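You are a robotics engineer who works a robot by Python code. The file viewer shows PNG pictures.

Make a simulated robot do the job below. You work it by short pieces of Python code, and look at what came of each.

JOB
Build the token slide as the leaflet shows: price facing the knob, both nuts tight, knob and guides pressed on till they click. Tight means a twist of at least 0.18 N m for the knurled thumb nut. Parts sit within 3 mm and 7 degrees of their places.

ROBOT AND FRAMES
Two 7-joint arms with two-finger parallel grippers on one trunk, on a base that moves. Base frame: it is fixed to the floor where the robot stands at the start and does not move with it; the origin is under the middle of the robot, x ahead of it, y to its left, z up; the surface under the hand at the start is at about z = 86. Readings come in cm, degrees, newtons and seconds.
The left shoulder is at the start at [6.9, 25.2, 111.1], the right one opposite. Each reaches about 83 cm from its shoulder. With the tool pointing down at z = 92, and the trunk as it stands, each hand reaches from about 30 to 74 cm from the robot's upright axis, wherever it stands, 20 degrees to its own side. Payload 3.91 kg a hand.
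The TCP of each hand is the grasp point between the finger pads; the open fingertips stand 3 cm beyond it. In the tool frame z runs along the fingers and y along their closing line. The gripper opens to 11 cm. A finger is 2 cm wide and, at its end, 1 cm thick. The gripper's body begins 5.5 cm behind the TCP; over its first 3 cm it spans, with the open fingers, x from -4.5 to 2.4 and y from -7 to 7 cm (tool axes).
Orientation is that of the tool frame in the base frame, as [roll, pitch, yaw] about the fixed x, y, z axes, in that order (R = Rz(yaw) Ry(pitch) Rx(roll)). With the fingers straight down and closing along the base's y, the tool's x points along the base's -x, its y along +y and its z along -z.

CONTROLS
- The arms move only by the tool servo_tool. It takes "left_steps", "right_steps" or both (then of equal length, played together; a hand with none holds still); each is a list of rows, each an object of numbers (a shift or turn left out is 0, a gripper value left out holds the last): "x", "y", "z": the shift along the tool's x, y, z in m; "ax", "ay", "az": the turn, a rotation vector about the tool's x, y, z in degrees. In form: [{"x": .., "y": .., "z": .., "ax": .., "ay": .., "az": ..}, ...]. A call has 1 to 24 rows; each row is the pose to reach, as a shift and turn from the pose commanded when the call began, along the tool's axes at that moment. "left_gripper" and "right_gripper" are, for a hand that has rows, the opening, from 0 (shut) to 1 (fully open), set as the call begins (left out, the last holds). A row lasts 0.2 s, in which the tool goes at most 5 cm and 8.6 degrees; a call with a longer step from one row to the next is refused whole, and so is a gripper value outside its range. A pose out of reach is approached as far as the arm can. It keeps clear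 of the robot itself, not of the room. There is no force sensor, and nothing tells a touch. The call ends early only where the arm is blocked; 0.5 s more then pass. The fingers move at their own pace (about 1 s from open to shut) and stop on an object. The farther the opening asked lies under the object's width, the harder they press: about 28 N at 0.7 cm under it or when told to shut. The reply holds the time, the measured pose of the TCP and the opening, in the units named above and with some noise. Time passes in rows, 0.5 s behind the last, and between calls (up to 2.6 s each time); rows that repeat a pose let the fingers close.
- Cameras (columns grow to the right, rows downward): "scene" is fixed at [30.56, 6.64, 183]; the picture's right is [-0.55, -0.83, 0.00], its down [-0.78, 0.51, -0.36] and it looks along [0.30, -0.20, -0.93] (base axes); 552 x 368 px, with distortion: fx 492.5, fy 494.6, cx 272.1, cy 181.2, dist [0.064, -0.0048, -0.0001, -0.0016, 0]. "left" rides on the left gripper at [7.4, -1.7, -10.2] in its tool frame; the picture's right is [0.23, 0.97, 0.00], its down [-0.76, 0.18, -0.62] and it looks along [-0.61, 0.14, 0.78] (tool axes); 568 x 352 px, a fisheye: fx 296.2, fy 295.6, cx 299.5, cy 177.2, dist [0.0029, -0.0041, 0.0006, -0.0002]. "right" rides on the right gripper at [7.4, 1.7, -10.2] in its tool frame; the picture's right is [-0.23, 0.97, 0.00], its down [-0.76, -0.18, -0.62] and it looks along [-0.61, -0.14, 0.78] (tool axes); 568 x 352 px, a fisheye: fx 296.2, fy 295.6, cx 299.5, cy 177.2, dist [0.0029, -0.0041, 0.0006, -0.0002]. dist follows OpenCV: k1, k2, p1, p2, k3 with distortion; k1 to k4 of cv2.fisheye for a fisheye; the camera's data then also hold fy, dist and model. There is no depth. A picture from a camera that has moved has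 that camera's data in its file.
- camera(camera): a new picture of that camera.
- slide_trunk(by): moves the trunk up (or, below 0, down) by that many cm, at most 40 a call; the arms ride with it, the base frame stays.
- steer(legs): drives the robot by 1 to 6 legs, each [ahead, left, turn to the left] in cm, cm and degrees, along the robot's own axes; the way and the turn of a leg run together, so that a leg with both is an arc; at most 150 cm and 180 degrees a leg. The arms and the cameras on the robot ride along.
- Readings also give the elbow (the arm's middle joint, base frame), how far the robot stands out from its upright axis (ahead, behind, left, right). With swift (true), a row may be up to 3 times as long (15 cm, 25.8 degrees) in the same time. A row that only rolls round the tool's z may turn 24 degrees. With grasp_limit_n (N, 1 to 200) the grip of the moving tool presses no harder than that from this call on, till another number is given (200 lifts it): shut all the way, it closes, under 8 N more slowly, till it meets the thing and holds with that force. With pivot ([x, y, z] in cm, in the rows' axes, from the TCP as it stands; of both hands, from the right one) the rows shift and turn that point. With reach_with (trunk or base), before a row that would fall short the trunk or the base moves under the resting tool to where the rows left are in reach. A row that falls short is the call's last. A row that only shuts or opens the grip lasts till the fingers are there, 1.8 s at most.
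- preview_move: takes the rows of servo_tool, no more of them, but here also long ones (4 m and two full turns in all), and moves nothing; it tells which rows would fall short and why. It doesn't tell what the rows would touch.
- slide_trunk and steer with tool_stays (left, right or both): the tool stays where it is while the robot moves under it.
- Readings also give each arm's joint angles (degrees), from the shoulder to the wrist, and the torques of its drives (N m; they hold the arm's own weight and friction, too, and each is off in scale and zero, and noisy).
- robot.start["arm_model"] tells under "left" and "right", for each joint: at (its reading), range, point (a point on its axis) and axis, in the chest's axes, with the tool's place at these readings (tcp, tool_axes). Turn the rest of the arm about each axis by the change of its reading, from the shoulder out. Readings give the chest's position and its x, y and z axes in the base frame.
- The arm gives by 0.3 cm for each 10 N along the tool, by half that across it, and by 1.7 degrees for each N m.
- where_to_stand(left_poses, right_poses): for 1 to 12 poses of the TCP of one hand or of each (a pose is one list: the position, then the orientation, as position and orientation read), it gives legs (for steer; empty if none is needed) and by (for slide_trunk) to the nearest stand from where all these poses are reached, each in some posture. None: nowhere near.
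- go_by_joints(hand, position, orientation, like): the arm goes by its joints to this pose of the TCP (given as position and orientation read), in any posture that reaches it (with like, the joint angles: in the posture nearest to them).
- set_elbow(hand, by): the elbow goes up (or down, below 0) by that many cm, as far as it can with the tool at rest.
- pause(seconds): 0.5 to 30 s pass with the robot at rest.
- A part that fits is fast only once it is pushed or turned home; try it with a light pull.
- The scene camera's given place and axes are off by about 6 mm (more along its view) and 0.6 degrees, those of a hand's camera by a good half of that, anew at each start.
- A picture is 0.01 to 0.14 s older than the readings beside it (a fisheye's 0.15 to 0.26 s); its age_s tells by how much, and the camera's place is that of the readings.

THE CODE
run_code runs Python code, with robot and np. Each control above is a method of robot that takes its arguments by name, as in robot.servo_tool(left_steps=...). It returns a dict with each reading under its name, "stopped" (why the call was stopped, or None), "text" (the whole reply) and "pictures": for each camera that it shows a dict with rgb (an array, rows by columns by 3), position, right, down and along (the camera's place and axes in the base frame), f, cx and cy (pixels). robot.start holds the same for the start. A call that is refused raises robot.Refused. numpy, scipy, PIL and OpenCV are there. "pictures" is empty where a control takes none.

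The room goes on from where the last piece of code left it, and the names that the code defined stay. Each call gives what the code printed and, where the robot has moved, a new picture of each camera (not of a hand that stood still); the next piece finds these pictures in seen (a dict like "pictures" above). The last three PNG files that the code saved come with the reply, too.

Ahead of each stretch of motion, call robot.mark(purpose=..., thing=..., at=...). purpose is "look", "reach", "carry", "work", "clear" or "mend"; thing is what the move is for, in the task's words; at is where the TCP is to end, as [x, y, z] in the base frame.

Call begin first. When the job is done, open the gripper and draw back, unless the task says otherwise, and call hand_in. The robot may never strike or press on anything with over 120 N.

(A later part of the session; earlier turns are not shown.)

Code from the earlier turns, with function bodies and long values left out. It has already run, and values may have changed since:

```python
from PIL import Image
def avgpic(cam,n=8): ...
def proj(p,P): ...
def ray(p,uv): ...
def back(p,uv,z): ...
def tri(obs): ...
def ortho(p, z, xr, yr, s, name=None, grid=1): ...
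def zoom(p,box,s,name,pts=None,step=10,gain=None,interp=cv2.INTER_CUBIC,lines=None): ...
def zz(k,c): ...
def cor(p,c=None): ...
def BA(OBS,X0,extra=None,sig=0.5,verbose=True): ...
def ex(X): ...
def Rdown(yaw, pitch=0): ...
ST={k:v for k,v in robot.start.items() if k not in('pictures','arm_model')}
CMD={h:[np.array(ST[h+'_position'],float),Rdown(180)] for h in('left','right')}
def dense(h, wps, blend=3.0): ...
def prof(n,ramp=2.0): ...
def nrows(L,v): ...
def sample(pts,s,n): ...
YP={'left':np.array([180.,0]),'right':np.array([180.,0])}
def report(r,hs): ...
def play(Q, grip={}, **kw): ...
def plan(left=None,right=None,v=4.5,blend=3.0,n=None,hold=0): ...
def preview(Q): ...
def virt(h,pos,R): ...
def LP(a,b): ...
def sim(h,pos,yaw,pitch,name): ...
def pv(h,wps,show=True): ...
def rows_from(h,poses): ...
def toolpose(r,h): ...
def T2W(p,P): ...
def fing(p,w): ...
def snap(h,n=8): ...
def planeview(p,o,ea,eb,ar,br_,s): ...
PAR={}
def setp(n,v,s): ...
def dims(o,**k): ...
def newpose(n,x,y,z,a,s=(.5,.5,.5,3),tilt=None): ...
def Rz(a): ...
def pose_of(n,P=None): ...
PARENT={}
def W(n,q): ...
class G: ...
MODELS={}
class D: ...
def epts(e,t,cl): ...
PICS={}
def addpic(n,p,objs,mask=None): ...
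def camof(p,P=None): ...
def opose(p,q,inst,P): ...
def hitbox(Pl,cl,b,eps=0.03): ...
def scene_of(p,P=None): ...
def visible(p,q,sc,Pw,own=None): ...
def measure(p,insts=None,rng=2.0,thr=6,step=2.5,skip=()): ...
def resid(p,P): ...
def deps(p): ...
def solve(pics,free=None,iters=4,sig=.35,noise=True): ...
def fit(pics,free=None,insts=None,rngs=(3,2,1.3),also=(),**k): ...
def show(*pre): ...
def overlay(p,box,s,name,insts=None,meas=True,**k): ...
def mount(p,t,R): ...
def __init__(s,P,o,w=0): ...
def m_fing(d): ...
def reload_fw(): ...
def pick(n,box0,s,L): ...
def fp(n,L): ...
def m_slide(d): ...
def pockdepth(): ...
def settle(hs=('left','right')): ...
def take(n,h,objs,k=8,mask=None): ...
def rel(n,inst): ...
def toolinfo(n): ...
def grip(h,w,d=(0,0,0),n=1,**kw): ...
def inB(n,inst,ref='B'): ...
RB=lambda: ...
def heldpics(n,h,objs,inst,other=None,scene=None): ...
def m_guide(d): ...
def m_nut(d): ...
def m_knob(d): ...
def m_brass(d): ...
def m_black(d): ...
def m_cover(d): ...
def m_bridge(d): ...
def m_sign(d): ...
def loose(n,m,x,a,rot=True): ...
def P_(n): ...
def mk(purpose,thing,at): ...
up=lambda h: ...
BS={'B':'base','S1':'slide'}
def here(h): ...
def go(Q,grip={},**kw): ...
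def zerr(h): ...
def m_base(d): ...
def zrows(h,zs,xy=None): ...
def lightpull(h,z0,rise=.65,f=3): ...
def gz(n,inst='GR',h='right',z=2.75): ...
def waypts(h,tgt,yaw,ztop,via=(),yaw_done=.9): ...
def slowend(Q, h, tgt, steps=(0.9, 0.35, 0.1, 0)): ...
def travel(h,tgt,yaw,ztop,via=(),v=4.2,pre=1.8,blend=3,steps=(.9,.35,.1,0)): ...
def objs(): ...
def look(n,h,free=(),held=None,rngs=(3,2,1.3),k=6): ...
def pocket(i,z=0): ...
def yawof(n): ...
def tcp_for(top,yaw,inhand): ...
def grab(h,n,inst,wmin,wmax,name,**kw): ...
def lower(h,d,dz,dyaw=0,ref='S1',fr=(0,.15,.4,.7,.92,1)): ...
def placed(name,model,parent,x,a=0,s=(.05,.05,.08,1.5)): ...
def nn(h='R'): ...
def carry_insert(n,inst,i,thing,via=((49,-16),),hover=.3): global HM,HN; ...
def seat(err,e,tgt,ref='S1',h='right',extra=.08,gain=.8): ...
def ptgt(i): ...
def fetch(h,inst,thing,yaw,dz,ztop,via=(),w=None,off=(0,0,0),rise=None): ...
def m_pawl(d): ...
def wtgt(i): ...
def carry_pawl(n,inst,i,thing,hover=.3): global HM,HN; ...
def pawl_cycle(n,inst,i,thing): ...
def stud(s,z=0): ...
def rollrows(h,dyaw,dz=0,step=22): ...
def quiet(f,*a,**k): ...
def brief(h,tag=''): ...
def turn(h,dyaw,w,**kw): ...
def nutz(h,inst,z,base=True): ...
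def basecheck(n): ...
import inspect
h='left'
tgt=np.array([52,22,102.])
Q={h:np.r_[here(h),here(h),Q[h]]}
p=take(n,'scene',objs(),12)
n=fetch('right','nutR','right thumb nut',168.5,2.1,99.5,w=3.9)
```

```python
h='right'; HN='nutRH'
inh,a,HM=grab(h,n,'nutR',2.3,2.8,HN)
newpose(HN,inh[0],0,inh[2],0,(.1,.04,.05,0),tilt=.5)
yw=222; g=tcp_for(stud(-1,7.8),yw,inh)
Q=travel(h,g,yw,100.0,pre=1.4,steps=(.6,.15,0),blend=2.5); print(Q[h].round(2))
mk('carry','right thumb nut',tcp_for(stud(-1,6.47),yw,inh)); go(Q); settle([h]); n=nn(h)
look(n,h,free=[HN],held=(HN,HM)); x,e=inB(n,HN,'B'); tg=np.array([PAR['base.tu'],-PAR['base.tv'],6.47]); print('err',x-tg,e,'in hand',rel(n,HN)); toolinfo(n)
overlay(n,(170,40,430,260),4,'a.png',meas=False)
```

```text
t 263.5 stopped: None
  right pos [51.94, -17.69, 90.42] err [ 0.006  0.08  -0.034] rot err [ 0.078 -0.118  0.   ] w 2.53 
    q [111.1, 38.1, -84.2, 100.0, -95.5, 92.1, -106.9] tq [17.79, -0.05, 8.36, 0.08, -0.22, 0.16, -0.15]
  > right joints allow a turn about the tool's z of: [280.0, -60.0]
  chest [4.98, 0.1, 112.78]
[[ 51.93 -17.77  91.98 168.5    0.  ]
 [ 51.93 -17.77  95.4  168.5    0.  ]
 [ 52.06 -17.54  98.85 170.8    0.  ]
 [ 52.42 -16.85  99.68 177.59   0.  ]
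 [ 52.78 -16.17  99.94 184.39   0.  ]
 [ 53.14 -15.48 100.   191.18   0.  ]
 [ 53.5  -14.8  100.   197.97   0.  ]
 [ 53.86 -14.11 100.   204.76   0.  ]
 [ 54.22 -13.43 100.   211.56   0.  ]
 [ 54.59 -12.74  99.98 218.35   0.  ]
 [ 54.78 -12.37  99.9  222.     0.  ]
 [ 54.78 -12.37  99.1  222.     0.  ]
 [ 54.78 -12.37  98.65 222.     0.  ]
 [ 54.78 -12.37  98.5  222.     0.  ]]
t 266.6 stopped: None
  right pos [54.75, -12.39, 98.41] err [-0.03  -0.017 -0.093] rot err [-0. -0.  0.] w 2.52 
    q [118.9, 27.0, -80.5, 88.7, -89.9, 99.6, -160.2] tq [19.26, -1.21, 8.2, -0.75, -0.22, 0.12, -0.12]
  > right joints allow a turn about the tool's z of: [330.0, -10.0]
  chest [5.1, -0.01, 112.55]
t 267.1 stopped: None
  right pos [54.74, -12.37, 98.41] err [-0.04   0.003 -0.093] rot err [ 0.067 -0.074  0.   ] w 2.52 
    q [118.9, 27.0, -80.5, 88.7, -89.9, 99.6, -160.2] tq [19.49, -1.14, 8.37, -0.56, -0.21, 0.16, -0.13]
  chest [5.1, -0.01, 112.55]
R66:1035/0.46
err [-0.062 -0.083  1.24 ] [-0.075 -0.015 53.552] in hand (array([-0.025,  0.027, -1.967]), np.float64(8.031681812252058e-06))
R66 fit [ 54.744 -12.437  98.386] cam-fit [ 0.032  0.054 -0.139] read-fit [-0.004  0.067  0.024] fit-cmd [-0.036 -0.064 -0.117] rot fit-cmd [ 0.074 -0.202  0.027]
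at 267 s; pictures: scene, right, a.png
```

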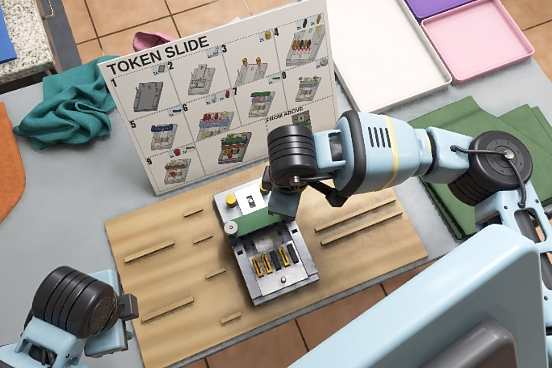

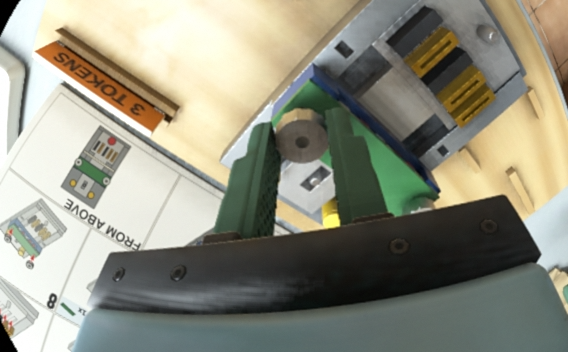

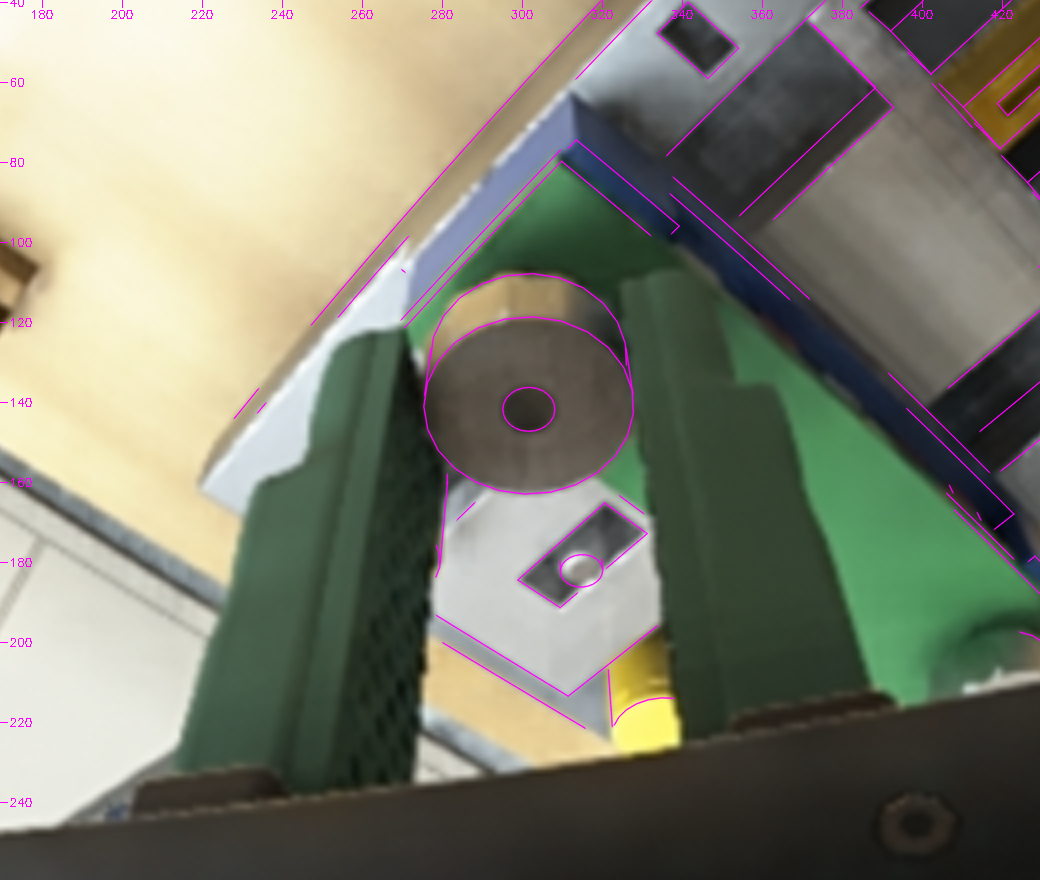

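```python
err=x-tg
lower(h,-.8*err,-err[2]-.3,0,ref='B',fr=(0,.12,.3,.52,.74,.92,1)); settle([h]); n=nn(h)
look(n,h,free=[HN],held=(HN,HM)); x,e=inB(n,HN,'B'); print('err',x-tg,e,'in hand',rel(n,HN)); toolinfo(n)
overlay(n,(170,40,430,260),4,'a.png',meas=False)
```

```text
t 268.6 stopped: None
  right pos [54.81, -12.38, 97.19] err [-0.032 -0.062  0.227] rot err [ 0.134 -0.149  0.   ] w 2.52 
    q [117.7, 27.0, -81.0, 88.9, -90.9, 98.5, -160.2] tq [17.1, -1.61, 6.89, -0.53, -0.18, -0.11, -0.19]
  > right joints allow a turn about the tool's z of: [330.0, -10.0]
  chest [5.06, -0.03, 112.56]
t 269.1 stopped: None
  right pos [54.81, -12.38, 97.19] err [-0.032 -0.062  0.227] rot err [ 0.134 -0.149  0.   ] w 2.52 
    q [117.7, 27.0, -81.0, 88.9, -90.9, 98.6, -160.2] tq [17.64, -1.22, 7.18, -0.28, -0.14, -0.2, -0.13]
  chest [5.06, -0.02, 112.56]
R67:1035/0.48
err [-0.042 -0.024 -0.05 ] [-0.055 -0.113 53.54 ] in hand (array([-0.011,  0.028, -1.99 ]), np.float64(4.9195741684358074e-05))
R67 fit [ 54.764 -12.393  97.119] cam-fit [0.054 0.1   0.159] read-fit [0.046 0.013 0.071] fit-cmd [-0.078 -0.076  0.156] rot fit-cmd [ 0.061 -0.233  0.015]
at 269 s; pictures: scene, right, a.png
```

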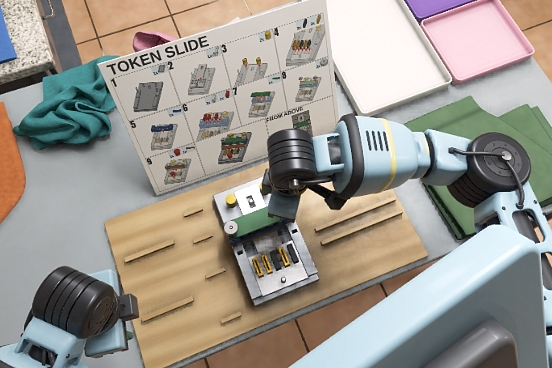

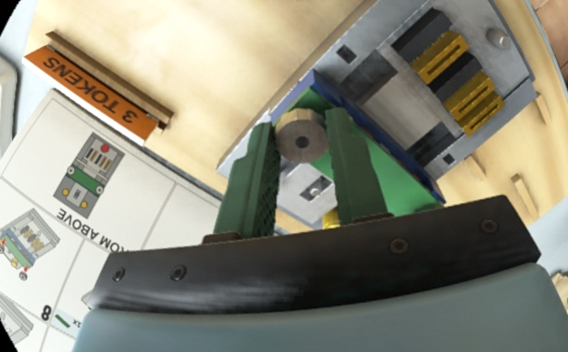

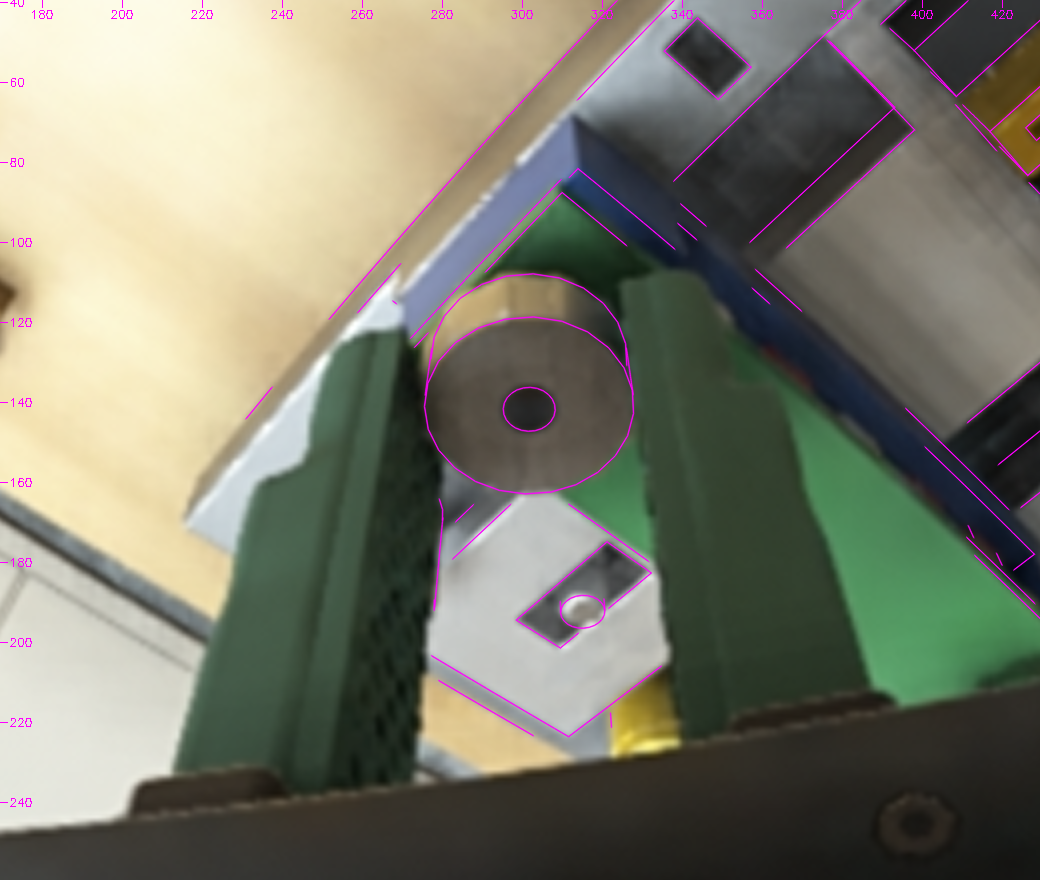

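```python
mk('work','right thumb nut',CMD[h][0])
turn(h,-320,None); turn(h,320,3.4); turn(h,-320,0)
n=nutz(h,'NR',6.25); overlay(n,(170,40,430,260),4,'a.png',meas=False)
```

```text
turn -320 t 272.6 err [-0.   -0.05  0.2 ] rot [-0.01 -0.1  -0.3 ] w 2.52 q7 160.0 tq [17.85, -1.83, 7.75, -0.42, -0.33, -0.4, -0.08]
turn +320 t 276.7 err [0.07 0.04 0.06] rot [0.01 0.14 0.1 ] w 3.43 q7 -160.4 tq [19.36, -1.02, 8.18, -0.73, -0.2, 0.16, -0.17]
turn -320 t 280.6 err [-0.06  0.13  0.04] rot [0.11 0.09 0.2 ] w 2.57 q7 159.6 tq [19.33, -0.72, 8.26, -0.66, -0.36, 0.21, -0.07]
rest t 281.1 err [-0.06  0.13  0.04] rot [0.13 0.18 0.  ] w 2.57 q7 159.7 tq [19.46, -0.58, 8.12, -0.42, -0.24, 0.18, -0.16]
R68 nut [-5.02, -5.7, 6.19] in hand [-0.046  0.025 -1.985] read-fit [-0.024  0.135  0.113] pic rot corr [-0.15, -0.04, 0.03]
at 281 s; pictures: scene, right, a.png
```

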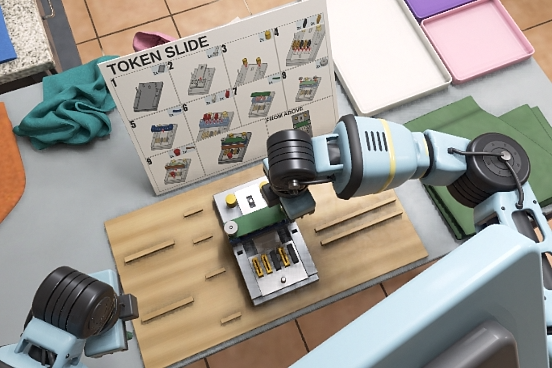

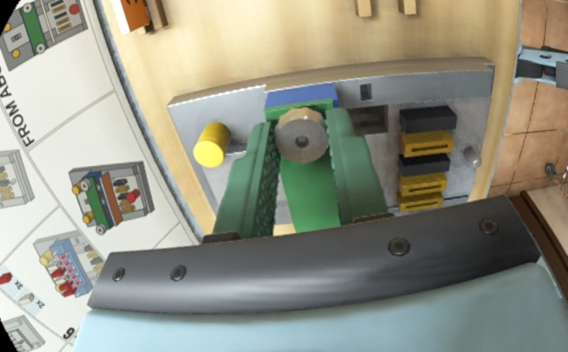

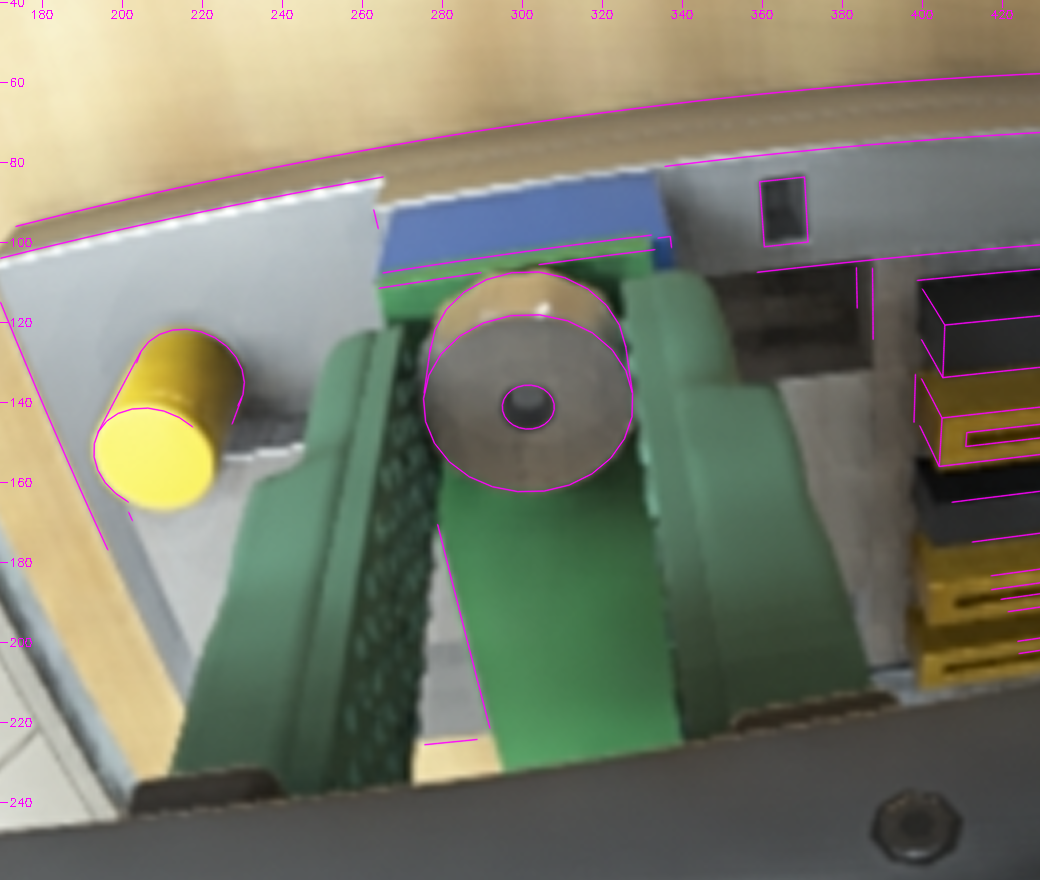

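```python
turn(h,320,3.4); turn(h,-320,0); turn(h,320,3.4); turn(h,-320,0)
n=nutz(h,'NR',6.05); overlay(n,(170,40,430,260),4,'a.png',meas=False)
```

```text
turn +320 t 284.9 err [ 0.01  0.13 -0.09] rot [ 0.35 -0.09  0.  ] w 3.39 q7 -160.2 tq [19.03, -0.8, 8.18, -0.32, -0.18, 0.16, -0.15]
turn -320 t 288.8 err [ 0.07  0.05 -0.21] rot [ 0.11  0.08 -0.3 ] w 2.59 q7 160.2 tq [19.95, 0.57, 8.92, -0.15, -0.16, 0.67, -0.1]
turn +320 t 292.6 err [-0.01 -0.02 -0.09] rot [ 0.21 -0.08  0.2 ] w 3.36 q7 -160.3 tq [19.2, -1.06, 8.13, -0.62, -0.26, 0.16, -0.08]
turn -320 t 297.4 err [-0.01 -0.07 -0.04] rot [-0.09  0.11 -0.  ] w 2.51 q7 159.9 tq [22.26, -0.6, 10.15, -0.2, -0.35, 0.21, -0.12]
rest t 297.9 err [-0.01 -0.07 -0.04] rot [-0.09  0.11 -0.  ] w 2.51 q7 159.8 tq [21.99, -0.31, 10.13, -0.59, -0.43, 0.16, -0.15]
R69 nut [-5.0, -5.71, 6.05] in hand [-0.018  0.014 -2.024] read-fit [ 0.027 -0.033  0.142] pic rot corr [-0.04, -0.19, 0.1]
at 298 s; pictures: scene, a.png
```

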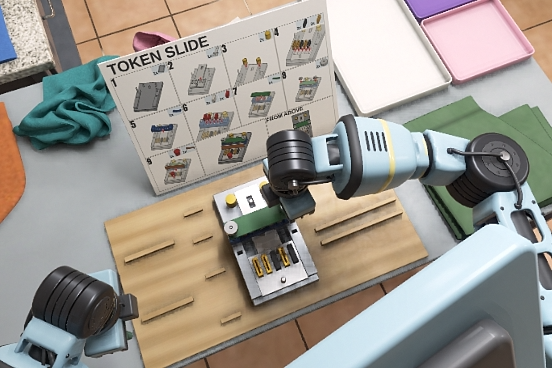

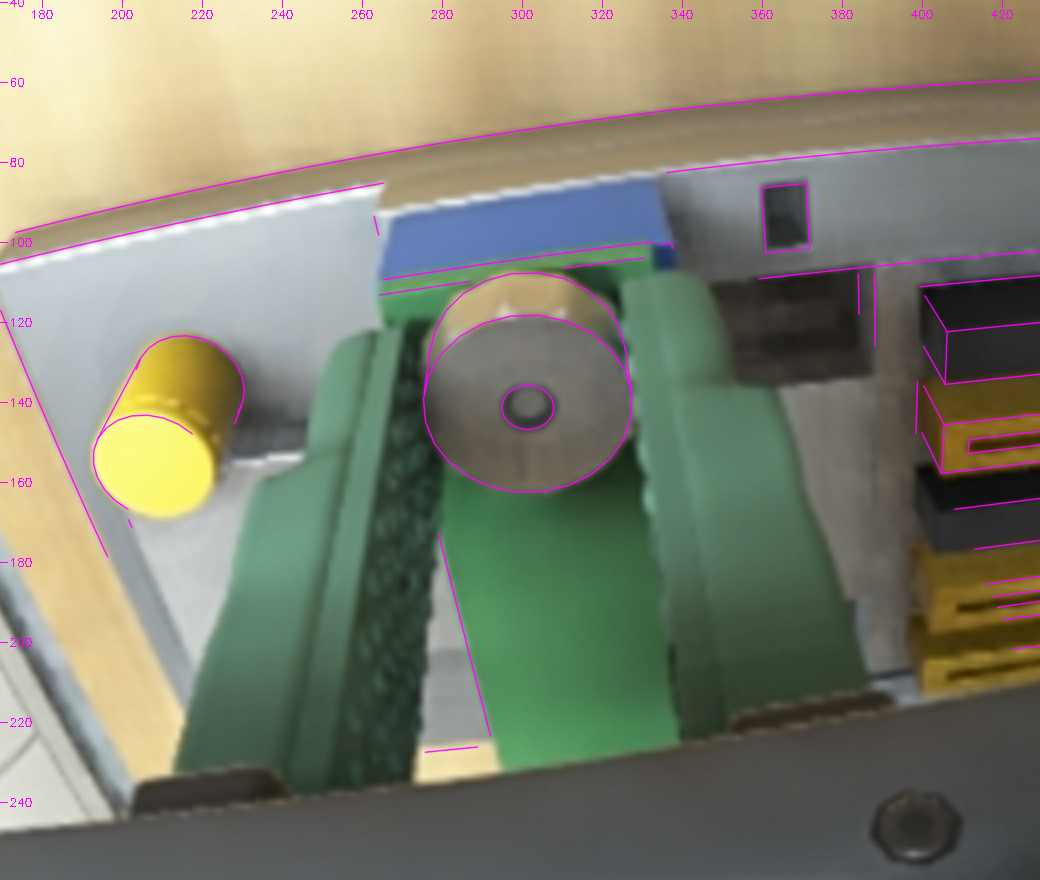

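```python
turn(h,320,3.4)
used=0
for d in (140,50,50,50):
    turn(h,-d,0 if used==0 else None); used+=d
    if ST[h+'_joint torques'][6]>0.0: break
print(used)
```

```text
turn +320 t 302.5 err [-0.07 -0.07 -0.04] rot [ 0.21 -0.08  0.  ] w 3.43 q7 -160.2 tq [19.04, -0.27, 8.19, -0.25, -0.24, 0.09, -0.1]
turn -140 t 304.8 err [-0.09 -0.08 -0.08] rot [-0.33 -0.16 -0.4 ] w 2.58 q7 -19.8 tq [20.46, -1.77, 9.35, -0.5, -0.3, -0.32, -0.07]
turn -50 t 306.3 err [-0.06 -0.05 -0.07] rot [0.  0.  0.3] w 2.59 q7 29.5 tq [22.01, 0.88, 9.49, -0.22, -0.1, 0.8, 0.01]
190
at 306 s; pictures: scene, right
```

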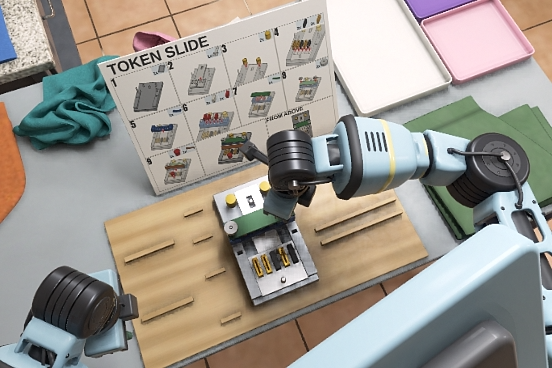

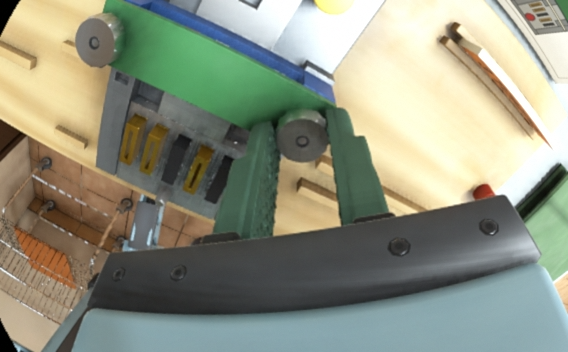

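```python
T=[]
for i in range(4):
    turn(h,-11,None); T.append(ST[h+'_joint torques'][6]+.12)
    if len(T)>=2 and min(T[-2:])>.22: break
print(np.round(T,2))
```

```text
turn -11 t 307.1 err [-0.09 -0.07 -0.02] rot [0.  0.  0.2] w 2.53 q7 40.6 tq [20.96, -0.82, 9.19, -0.89, -0.39, 0.17, 0.0]
turn -11 t 307.9 err [-0.07 -0.07 -0.  ] rot [-0.02  0.1   0.5 ] w 2.53 q7 51.2 tq [20.2, -0.51, 9.35, -0.83, -0.34, 0.17, 0.29]
turn -11 t 309.1 err [-0.13 -0.   -0.01] rot [-0.1  0.1  0.3] w 2.59 q7 62.5 tq [19.48, -0.66, 8.21, -0.56, -0.26, 0.15, 0.1]
turn -11 t 309.9 err [-0.14 -0.   -0.02] rot [-0.22 -0.06  0.1 ] w 2.55 q7 73.7 tq [19.54, -0.36, 8.27, -0.12, -0.02, 0.12, -0.01]
[0.12 0.41 0.22 0.11]
at 310 s; pictures: scene, right
```

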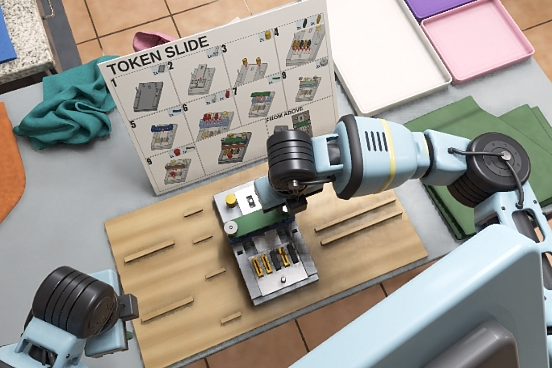

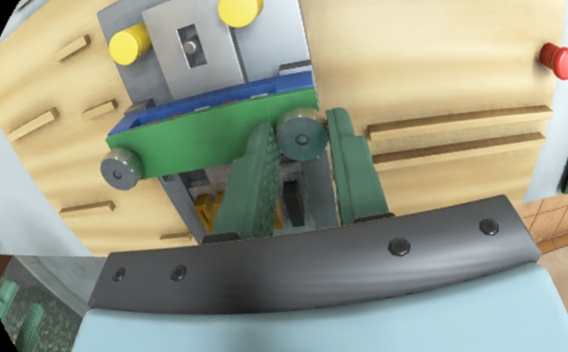

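```python
n=nn('scene'); p=take(n,'scene',objs(),10); basecheck(n)
A=overlay('R65',(60,175,140,255),8,None,meas=False); B_=zoom(PICS['R65'],(60,175,140,255),8,None,step=20)
Image.fromarray(np.hstack([A,B_])).save('a.png')
print([ (k,PICS[k]['cam']) for k in PICS if PICS[k]['M'].get('knob')])
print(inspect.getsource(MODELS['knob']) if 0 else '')
g=MODELS['knob'](D(PAR,'knob')); print(g.E); g=MODELS['sign'](D(PAR,'sign')); print(g.B)
print({k:round(PAR['S1@'+k],3) for k in 'xyza'}, PARENT.get('S1'))
```

```text
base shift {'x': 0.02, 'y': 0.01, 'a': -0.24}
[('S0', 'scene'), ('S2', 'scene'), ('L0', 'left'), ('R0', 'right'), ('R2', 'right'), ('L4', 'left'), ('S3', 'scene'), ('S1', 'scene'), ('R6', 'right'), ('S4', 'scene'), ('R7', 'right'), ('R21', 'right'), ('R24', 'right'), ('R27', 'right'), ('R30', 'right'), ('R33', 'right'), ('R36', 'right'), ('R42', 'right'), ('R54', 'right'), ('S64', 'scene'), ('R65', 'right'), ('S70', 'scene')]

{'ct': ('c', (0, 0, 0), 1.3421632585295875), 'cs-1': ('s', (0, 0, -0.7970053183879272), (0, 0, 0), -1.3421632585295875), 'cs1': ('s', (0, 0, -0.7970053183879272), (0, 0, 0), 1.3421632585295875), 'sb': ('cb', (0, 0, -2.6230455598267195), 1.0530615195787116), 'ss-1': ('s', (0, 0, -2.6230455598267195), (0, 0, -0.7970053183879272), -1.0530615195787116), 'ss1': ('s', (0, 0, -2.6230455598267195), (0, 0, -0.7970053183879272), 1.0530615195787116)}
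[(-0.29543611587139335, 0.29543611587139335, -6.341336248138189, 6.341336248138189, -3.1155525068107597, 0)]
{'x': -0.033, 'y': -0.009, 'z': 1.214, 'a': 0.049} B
at 310 s; pictures: a.png
```

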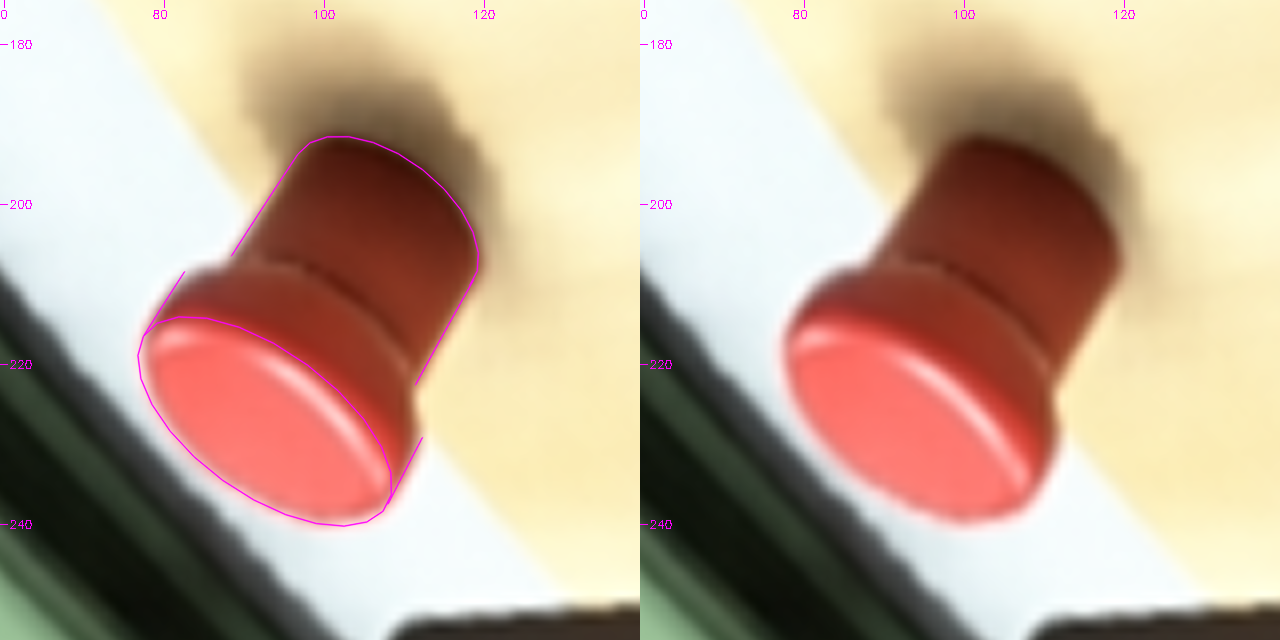

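```python
h='right'; print(YP[h])
mk('clear','right thumb nut',CMD[h][0]); grip(h,4.2,grasp_limit_n=200)
placed('NR','nut','B',(PAR['base.tu'],-PAR['base.tv'],6.02),0,(.03,.03,.1,0))
n=fetch(h,'knob','red knob',-11.5,1.7,99.8,w=4.2)
overlay(n,(170,40,430,260),4,'a.png',meas=False)
```

```text
[-12.   0.]
t 310.5 stopped: None
  right pos [54.69, -12.31, 96.93] err [-0.152  0.008 -0.033] rot err [-0.196  0.041  0.1  ] w 4.25 
    q [117.7, 27.0, -81.5, 88.9, -90.9, 98.2, 73.7] tq [19.19, -0.76, 8.21, -0.57, -0.26, 0.14, -0.11]
  > right joints allow a turn about the tool's z of: [90.0, -240.0]
  chest [5.04, 0.04, 112.63]
13 rows
t 313.6 stopped: None
  right pos [51.22, -33.49, 91.07] err [ 0.004 -0.092 -0.035] rot err [ 0.098 -0.02   0.1  ] w 4.25 
    q [109.6, 58.4, -80.8, 101.5, -94.3, 92.3, 54.0] tq [15.52, 0.28, 8.31, -0.27, -0.27, 0.07, -0.18]
  > right joints allow a turn about the tool's z of: [110.0, -220.0]
  chest [5.04, 0.04, 112.6]
t 314.1 stopped: None
  right pos [51.23, -33.47, 91.07] err [ 0.014 -0.072 -0.035] rot err [ 0.098 -0.02   0.1  ] w 4.25 
    q [109.6, 58.4, -80.8, 101.5, -94.3, 92.3, 54.0] tq [15.72, 0.42, 8.29, -0.04, -0.25, 0.13, -0.12]
  chest [5.05, 0.04, 112.6]
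R71:462/0.43
R71 knob edges 49 rel (array([ 0.047,  0.046, -1.733]), np.float64(-168.65915740874632)) moved [0.0, -0.0, -0.01, 0.0]
R71 fit [ 51.271 -33.365  91.131] cam-fit [-0.014 -0.034  0.075] read-fit [-0.041 -0.105 -0.061] fit-cmd [0.054 0.033 0.026] rot fit-cmd [-0.028 -0.102  0.159]
at 314 s; pictures: scene, right, a.png
```

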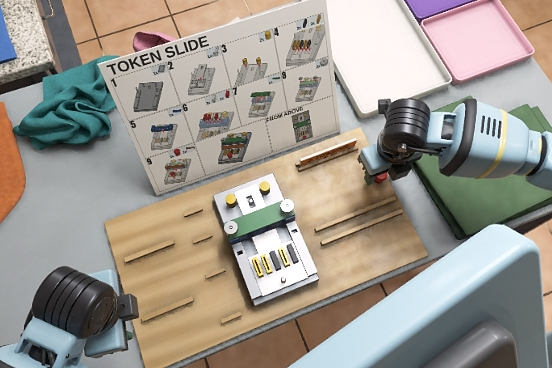

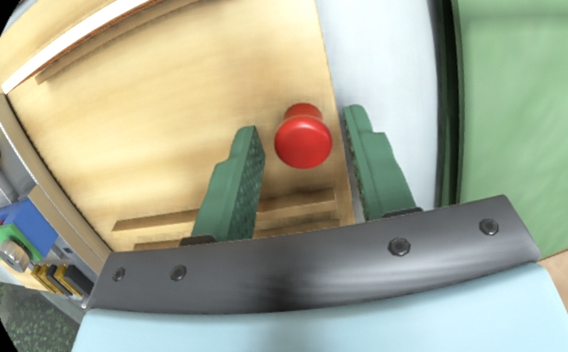

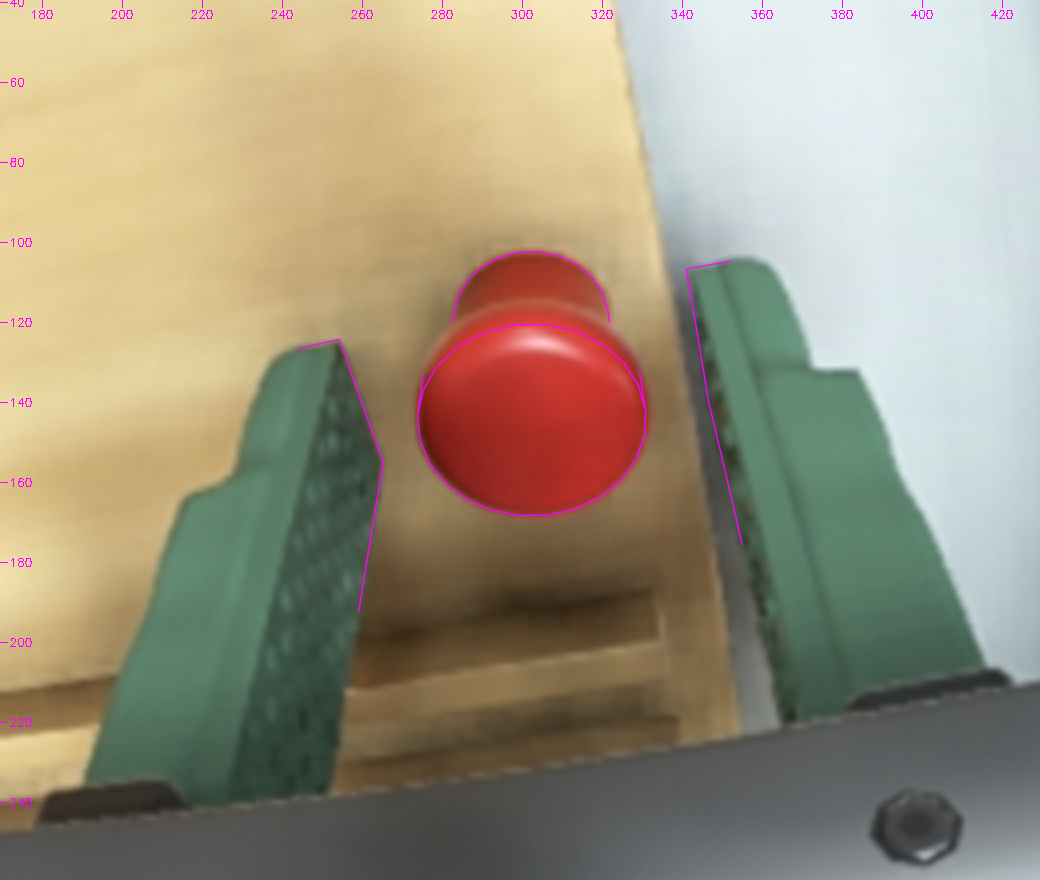

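```python
nK=n; ns=nn('scene'); p=take(ns,'scene',objs(),12); basecheck(ns)
overlay(ns,(200,160,360,320),7,'a.png',meas=False)
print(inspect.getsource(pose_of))
print({k:PARENT.get(k) for k in BS})
```

```text
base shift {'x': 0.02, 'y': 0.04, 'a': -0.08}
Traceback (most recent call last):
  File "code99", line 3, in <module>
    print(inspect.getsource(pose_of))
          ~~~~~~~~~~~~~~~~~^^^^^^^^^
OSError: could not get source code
at 314 s; pictures: a.png
```

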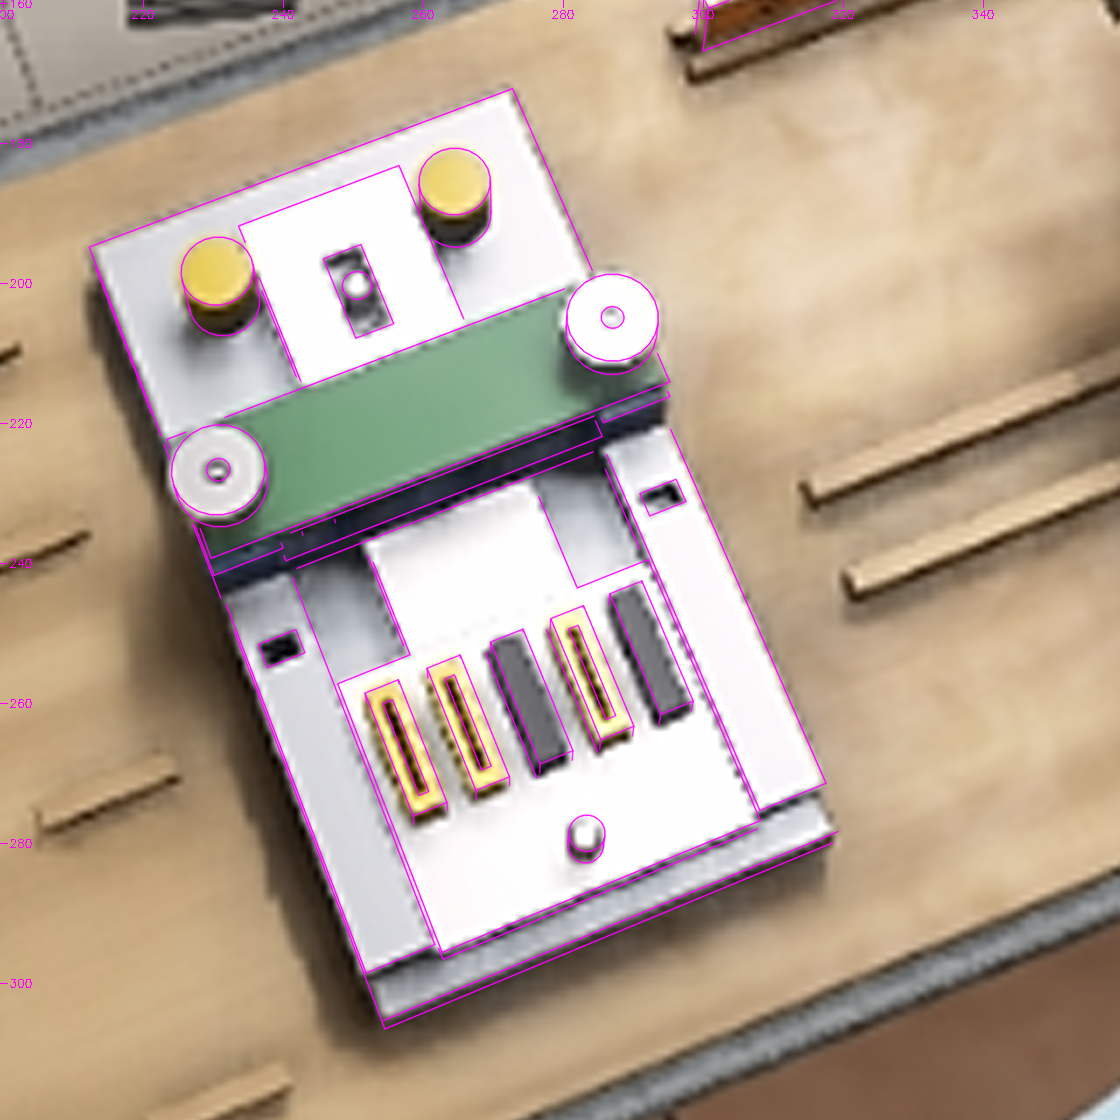

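```python
h='right'; HN='knobH'
inh,a,HM=grab(h,nK,'knob',2.3,2.9,HN)
newpose(HN,inh[0],0,inh[2],0,(.1,.04,.05,0),tilt=.8)
tg=np.array([PAR['slide.ku'],0,PAR['knob.h']])
yw=-11.5; g=tcp_for(W('S1',tg+up(2.2)),yw,inh)
Q=travel(h,g,yw,97.9,pre=1.3,steps=(.55,.15,0),blend=3); print(Q[h].round(2))
mk('carry','red knob',tcp_for(W('S1',tg),yw,inh)); go(Q); settle([h]); n=nn(h)
look(n,h,free=[HN],held=(HN,HM)); x,e=inB(n,HN,'S1'); print('err',x-tg,e,'in hand',rel(n,HN)); toolinfo(n)
overlay(n,(170,20,430,260),4,'a.png',meas=False)
```

```text
t 314.8 stopped: None
  right pos [51.23, -33.47, 91.07] err [ 0.014 -0.072 -0.035] rot err [ 0.098 -0.02   0.1  ] w 2.62 
    q [109.6, 58.4, -80.8, 101.5, -94.3, 92.3, 54.0] tq [15.61, 0.81, 8.31, -0.18, -0.26, 0.12, -0.12]
  > right joints allow a turn about the tool's z of: [110.0, -220.0]
  chest [5.05, 0.04, 112.6]
[[ 51.22 -33.4   92.71 -11.5    0.  ]
 [ 51.16 -33.18  96.3  -11.5    0.  ]
 [ 50.37 -29.92  97.9  -11.5    0.  ]
 [ 49.43 -26.02  97.9  -11.5    0.  ]
 [ 48.48 -22.12  97.9  -11.5    0.  ]
 [ 47.54 -18.21  97.9  -11.5    0.  ]
 [ 46.59 -14.31  97.9  -11.5    0.  ]
 [ 45.64 -10.41  97.9  -11.5    0.  ]
 [ 44.7   -6.5   97.9  -11.5    0.  ]
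 [ 44.19  -4.42  97.78 -11.5    0.  ]
 [ 44.19  -4.42  97.03 -11.5    0.  ]
 [ 44.19  -4.42  96.63 -11.5    0.  ]
 [ 44.19  -4.42  96.48 -11.5    0.  ]]
t 317.7 stopped: None
  right pos [44.15, -4.36, 96.31] err [-0.043  0.058 -0.168] rot err [ 0.098 -0.02   0.1  ] w 2.62 
    q [117.8, 21.3, -82.4, 107.0, -88.7, 97.2, 97.1] tq [16.89, -0.12, 7.95, -0.55, -0.33, 0.05, -0.08]
  > right joints allow a turn about the tool's z of: [70.0, -260.0]
  chest [4.99, 0.1, 112.63]
t 318.2 stopped: None
  right pos [44.12, -4.38, 96.3] err [-0.073  0.038 -0.178] rot err [ 0.098 -0.02   0.1  ] w 2.62 
    q [117.8, 21.3, -82.4, 107.0, -88.7, 97.2, 97.1] tq [17.34, -0.31, 8.31, -0.87, -0.24, 0.16, -0.13]
  chest [4.98, 0.1, 112.63]
R73:692/0.53
err [ 0.021 -0.004  2.124] [  -0.015   -0.004 -179.919] in hand (array([ 0.025,  0.019, -1.706]), np.float64(-5.7695801225284364e-05))
R73 fit [44.193 -4.408 96.375] cam-fit [-0.121 -0.028  0.031] read-fit [-0.073  0.028 -0.075] fit-cmd [ 0.     0.011 -0.103] rot fit-cmd [ 0.149 -0.073  0.104]
at 318 s; pictures: scene, right, a.png
```

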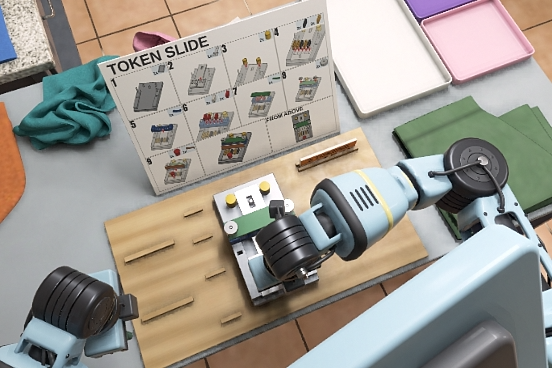

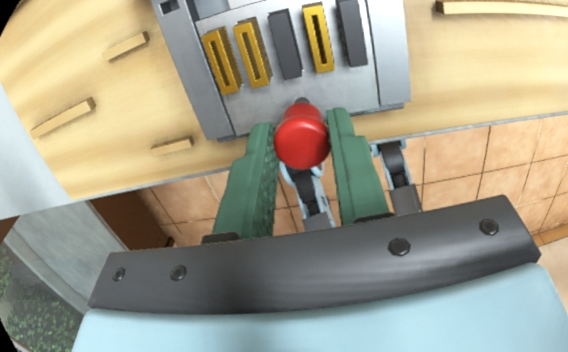

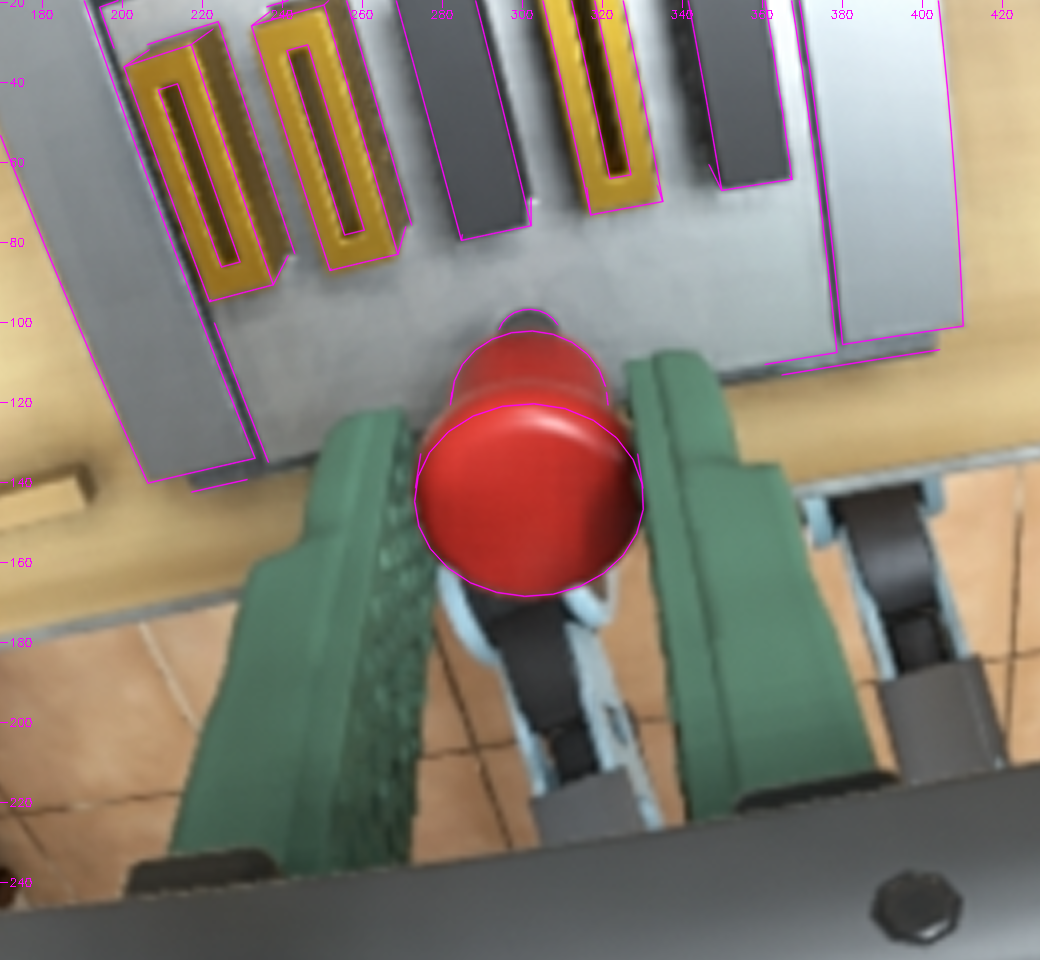

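```python
err=x-tg; z0=CMD[h][0][2]-err[2]; print('neutral z',z0)
lower(h,-.6*err,-err[2],0,ref='S1',fr=(.08,.22,.38,.56,.74,.9,1)); settle([h]); n=nn(h)
look(n,h,free=[HN],held=(HN,HM)); x,e=inB(n,HN,'S1'); print('err',x-tg,e,'in hand',rel(n,HN)); toolinfo(n)
overlay(n,(230,50,380,190),7,'a.png',meas=False); zoom(PICS[n],(230,50,380,190),7,'b.png',step=20)
```

```text
neutral z 94.35413290187644
t 319.8 stopped: None
  right pos [44.06, -4.38, 94.49] err [-0.121  0.034  0.136] rot err [ 0.196 -0.04   0.1  ] w 2.62 
    q [115.9, 21.6, -83.7, 107.4, -90.9, 95.6, 97.0] tq [17.01, -0.89, 7.24, -0.34, -0.28, 0.4, -0.08]
  > right joints allow a turn about the tool's z of: [70.0, -260.0]
  chest [4.97, 0.11, 112.63]
t 320.3 stopped: None
  right pos [44.06, -4.38, 94.51] err [-0.121  0.034  0.156] rot err [ 0.098 -0.02   0.1  ] w 2.62 
    q [115.9, 21.6, -83.7, 107.4, -90.9, 95.7, 97.0] tq [16.86, -0.95, 7.44, -0.46, -0.25, 0.32, -0.14]
  chest [4.97, 0.11, 112.63]
R74:765/0.59
err [ 0.02  -0.048  0.138] [  -0.109   -0.029 -179.884] in hand (array([ 0.024,  0.023, -1.713]), np.float64(-0.00010788504366579509))
R74 fit [44.18  -4.447 94.397] cam-fit [-0.014 -0.01  -0.044] read-fit [-0.12   0.067  0.113] fit-cmd [-0.001 -0.033  0.043] rot fit-cmd [ 0.162 -0.159  0.139]
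at 320 s; pictures: scene, right, a.png, b.png
```

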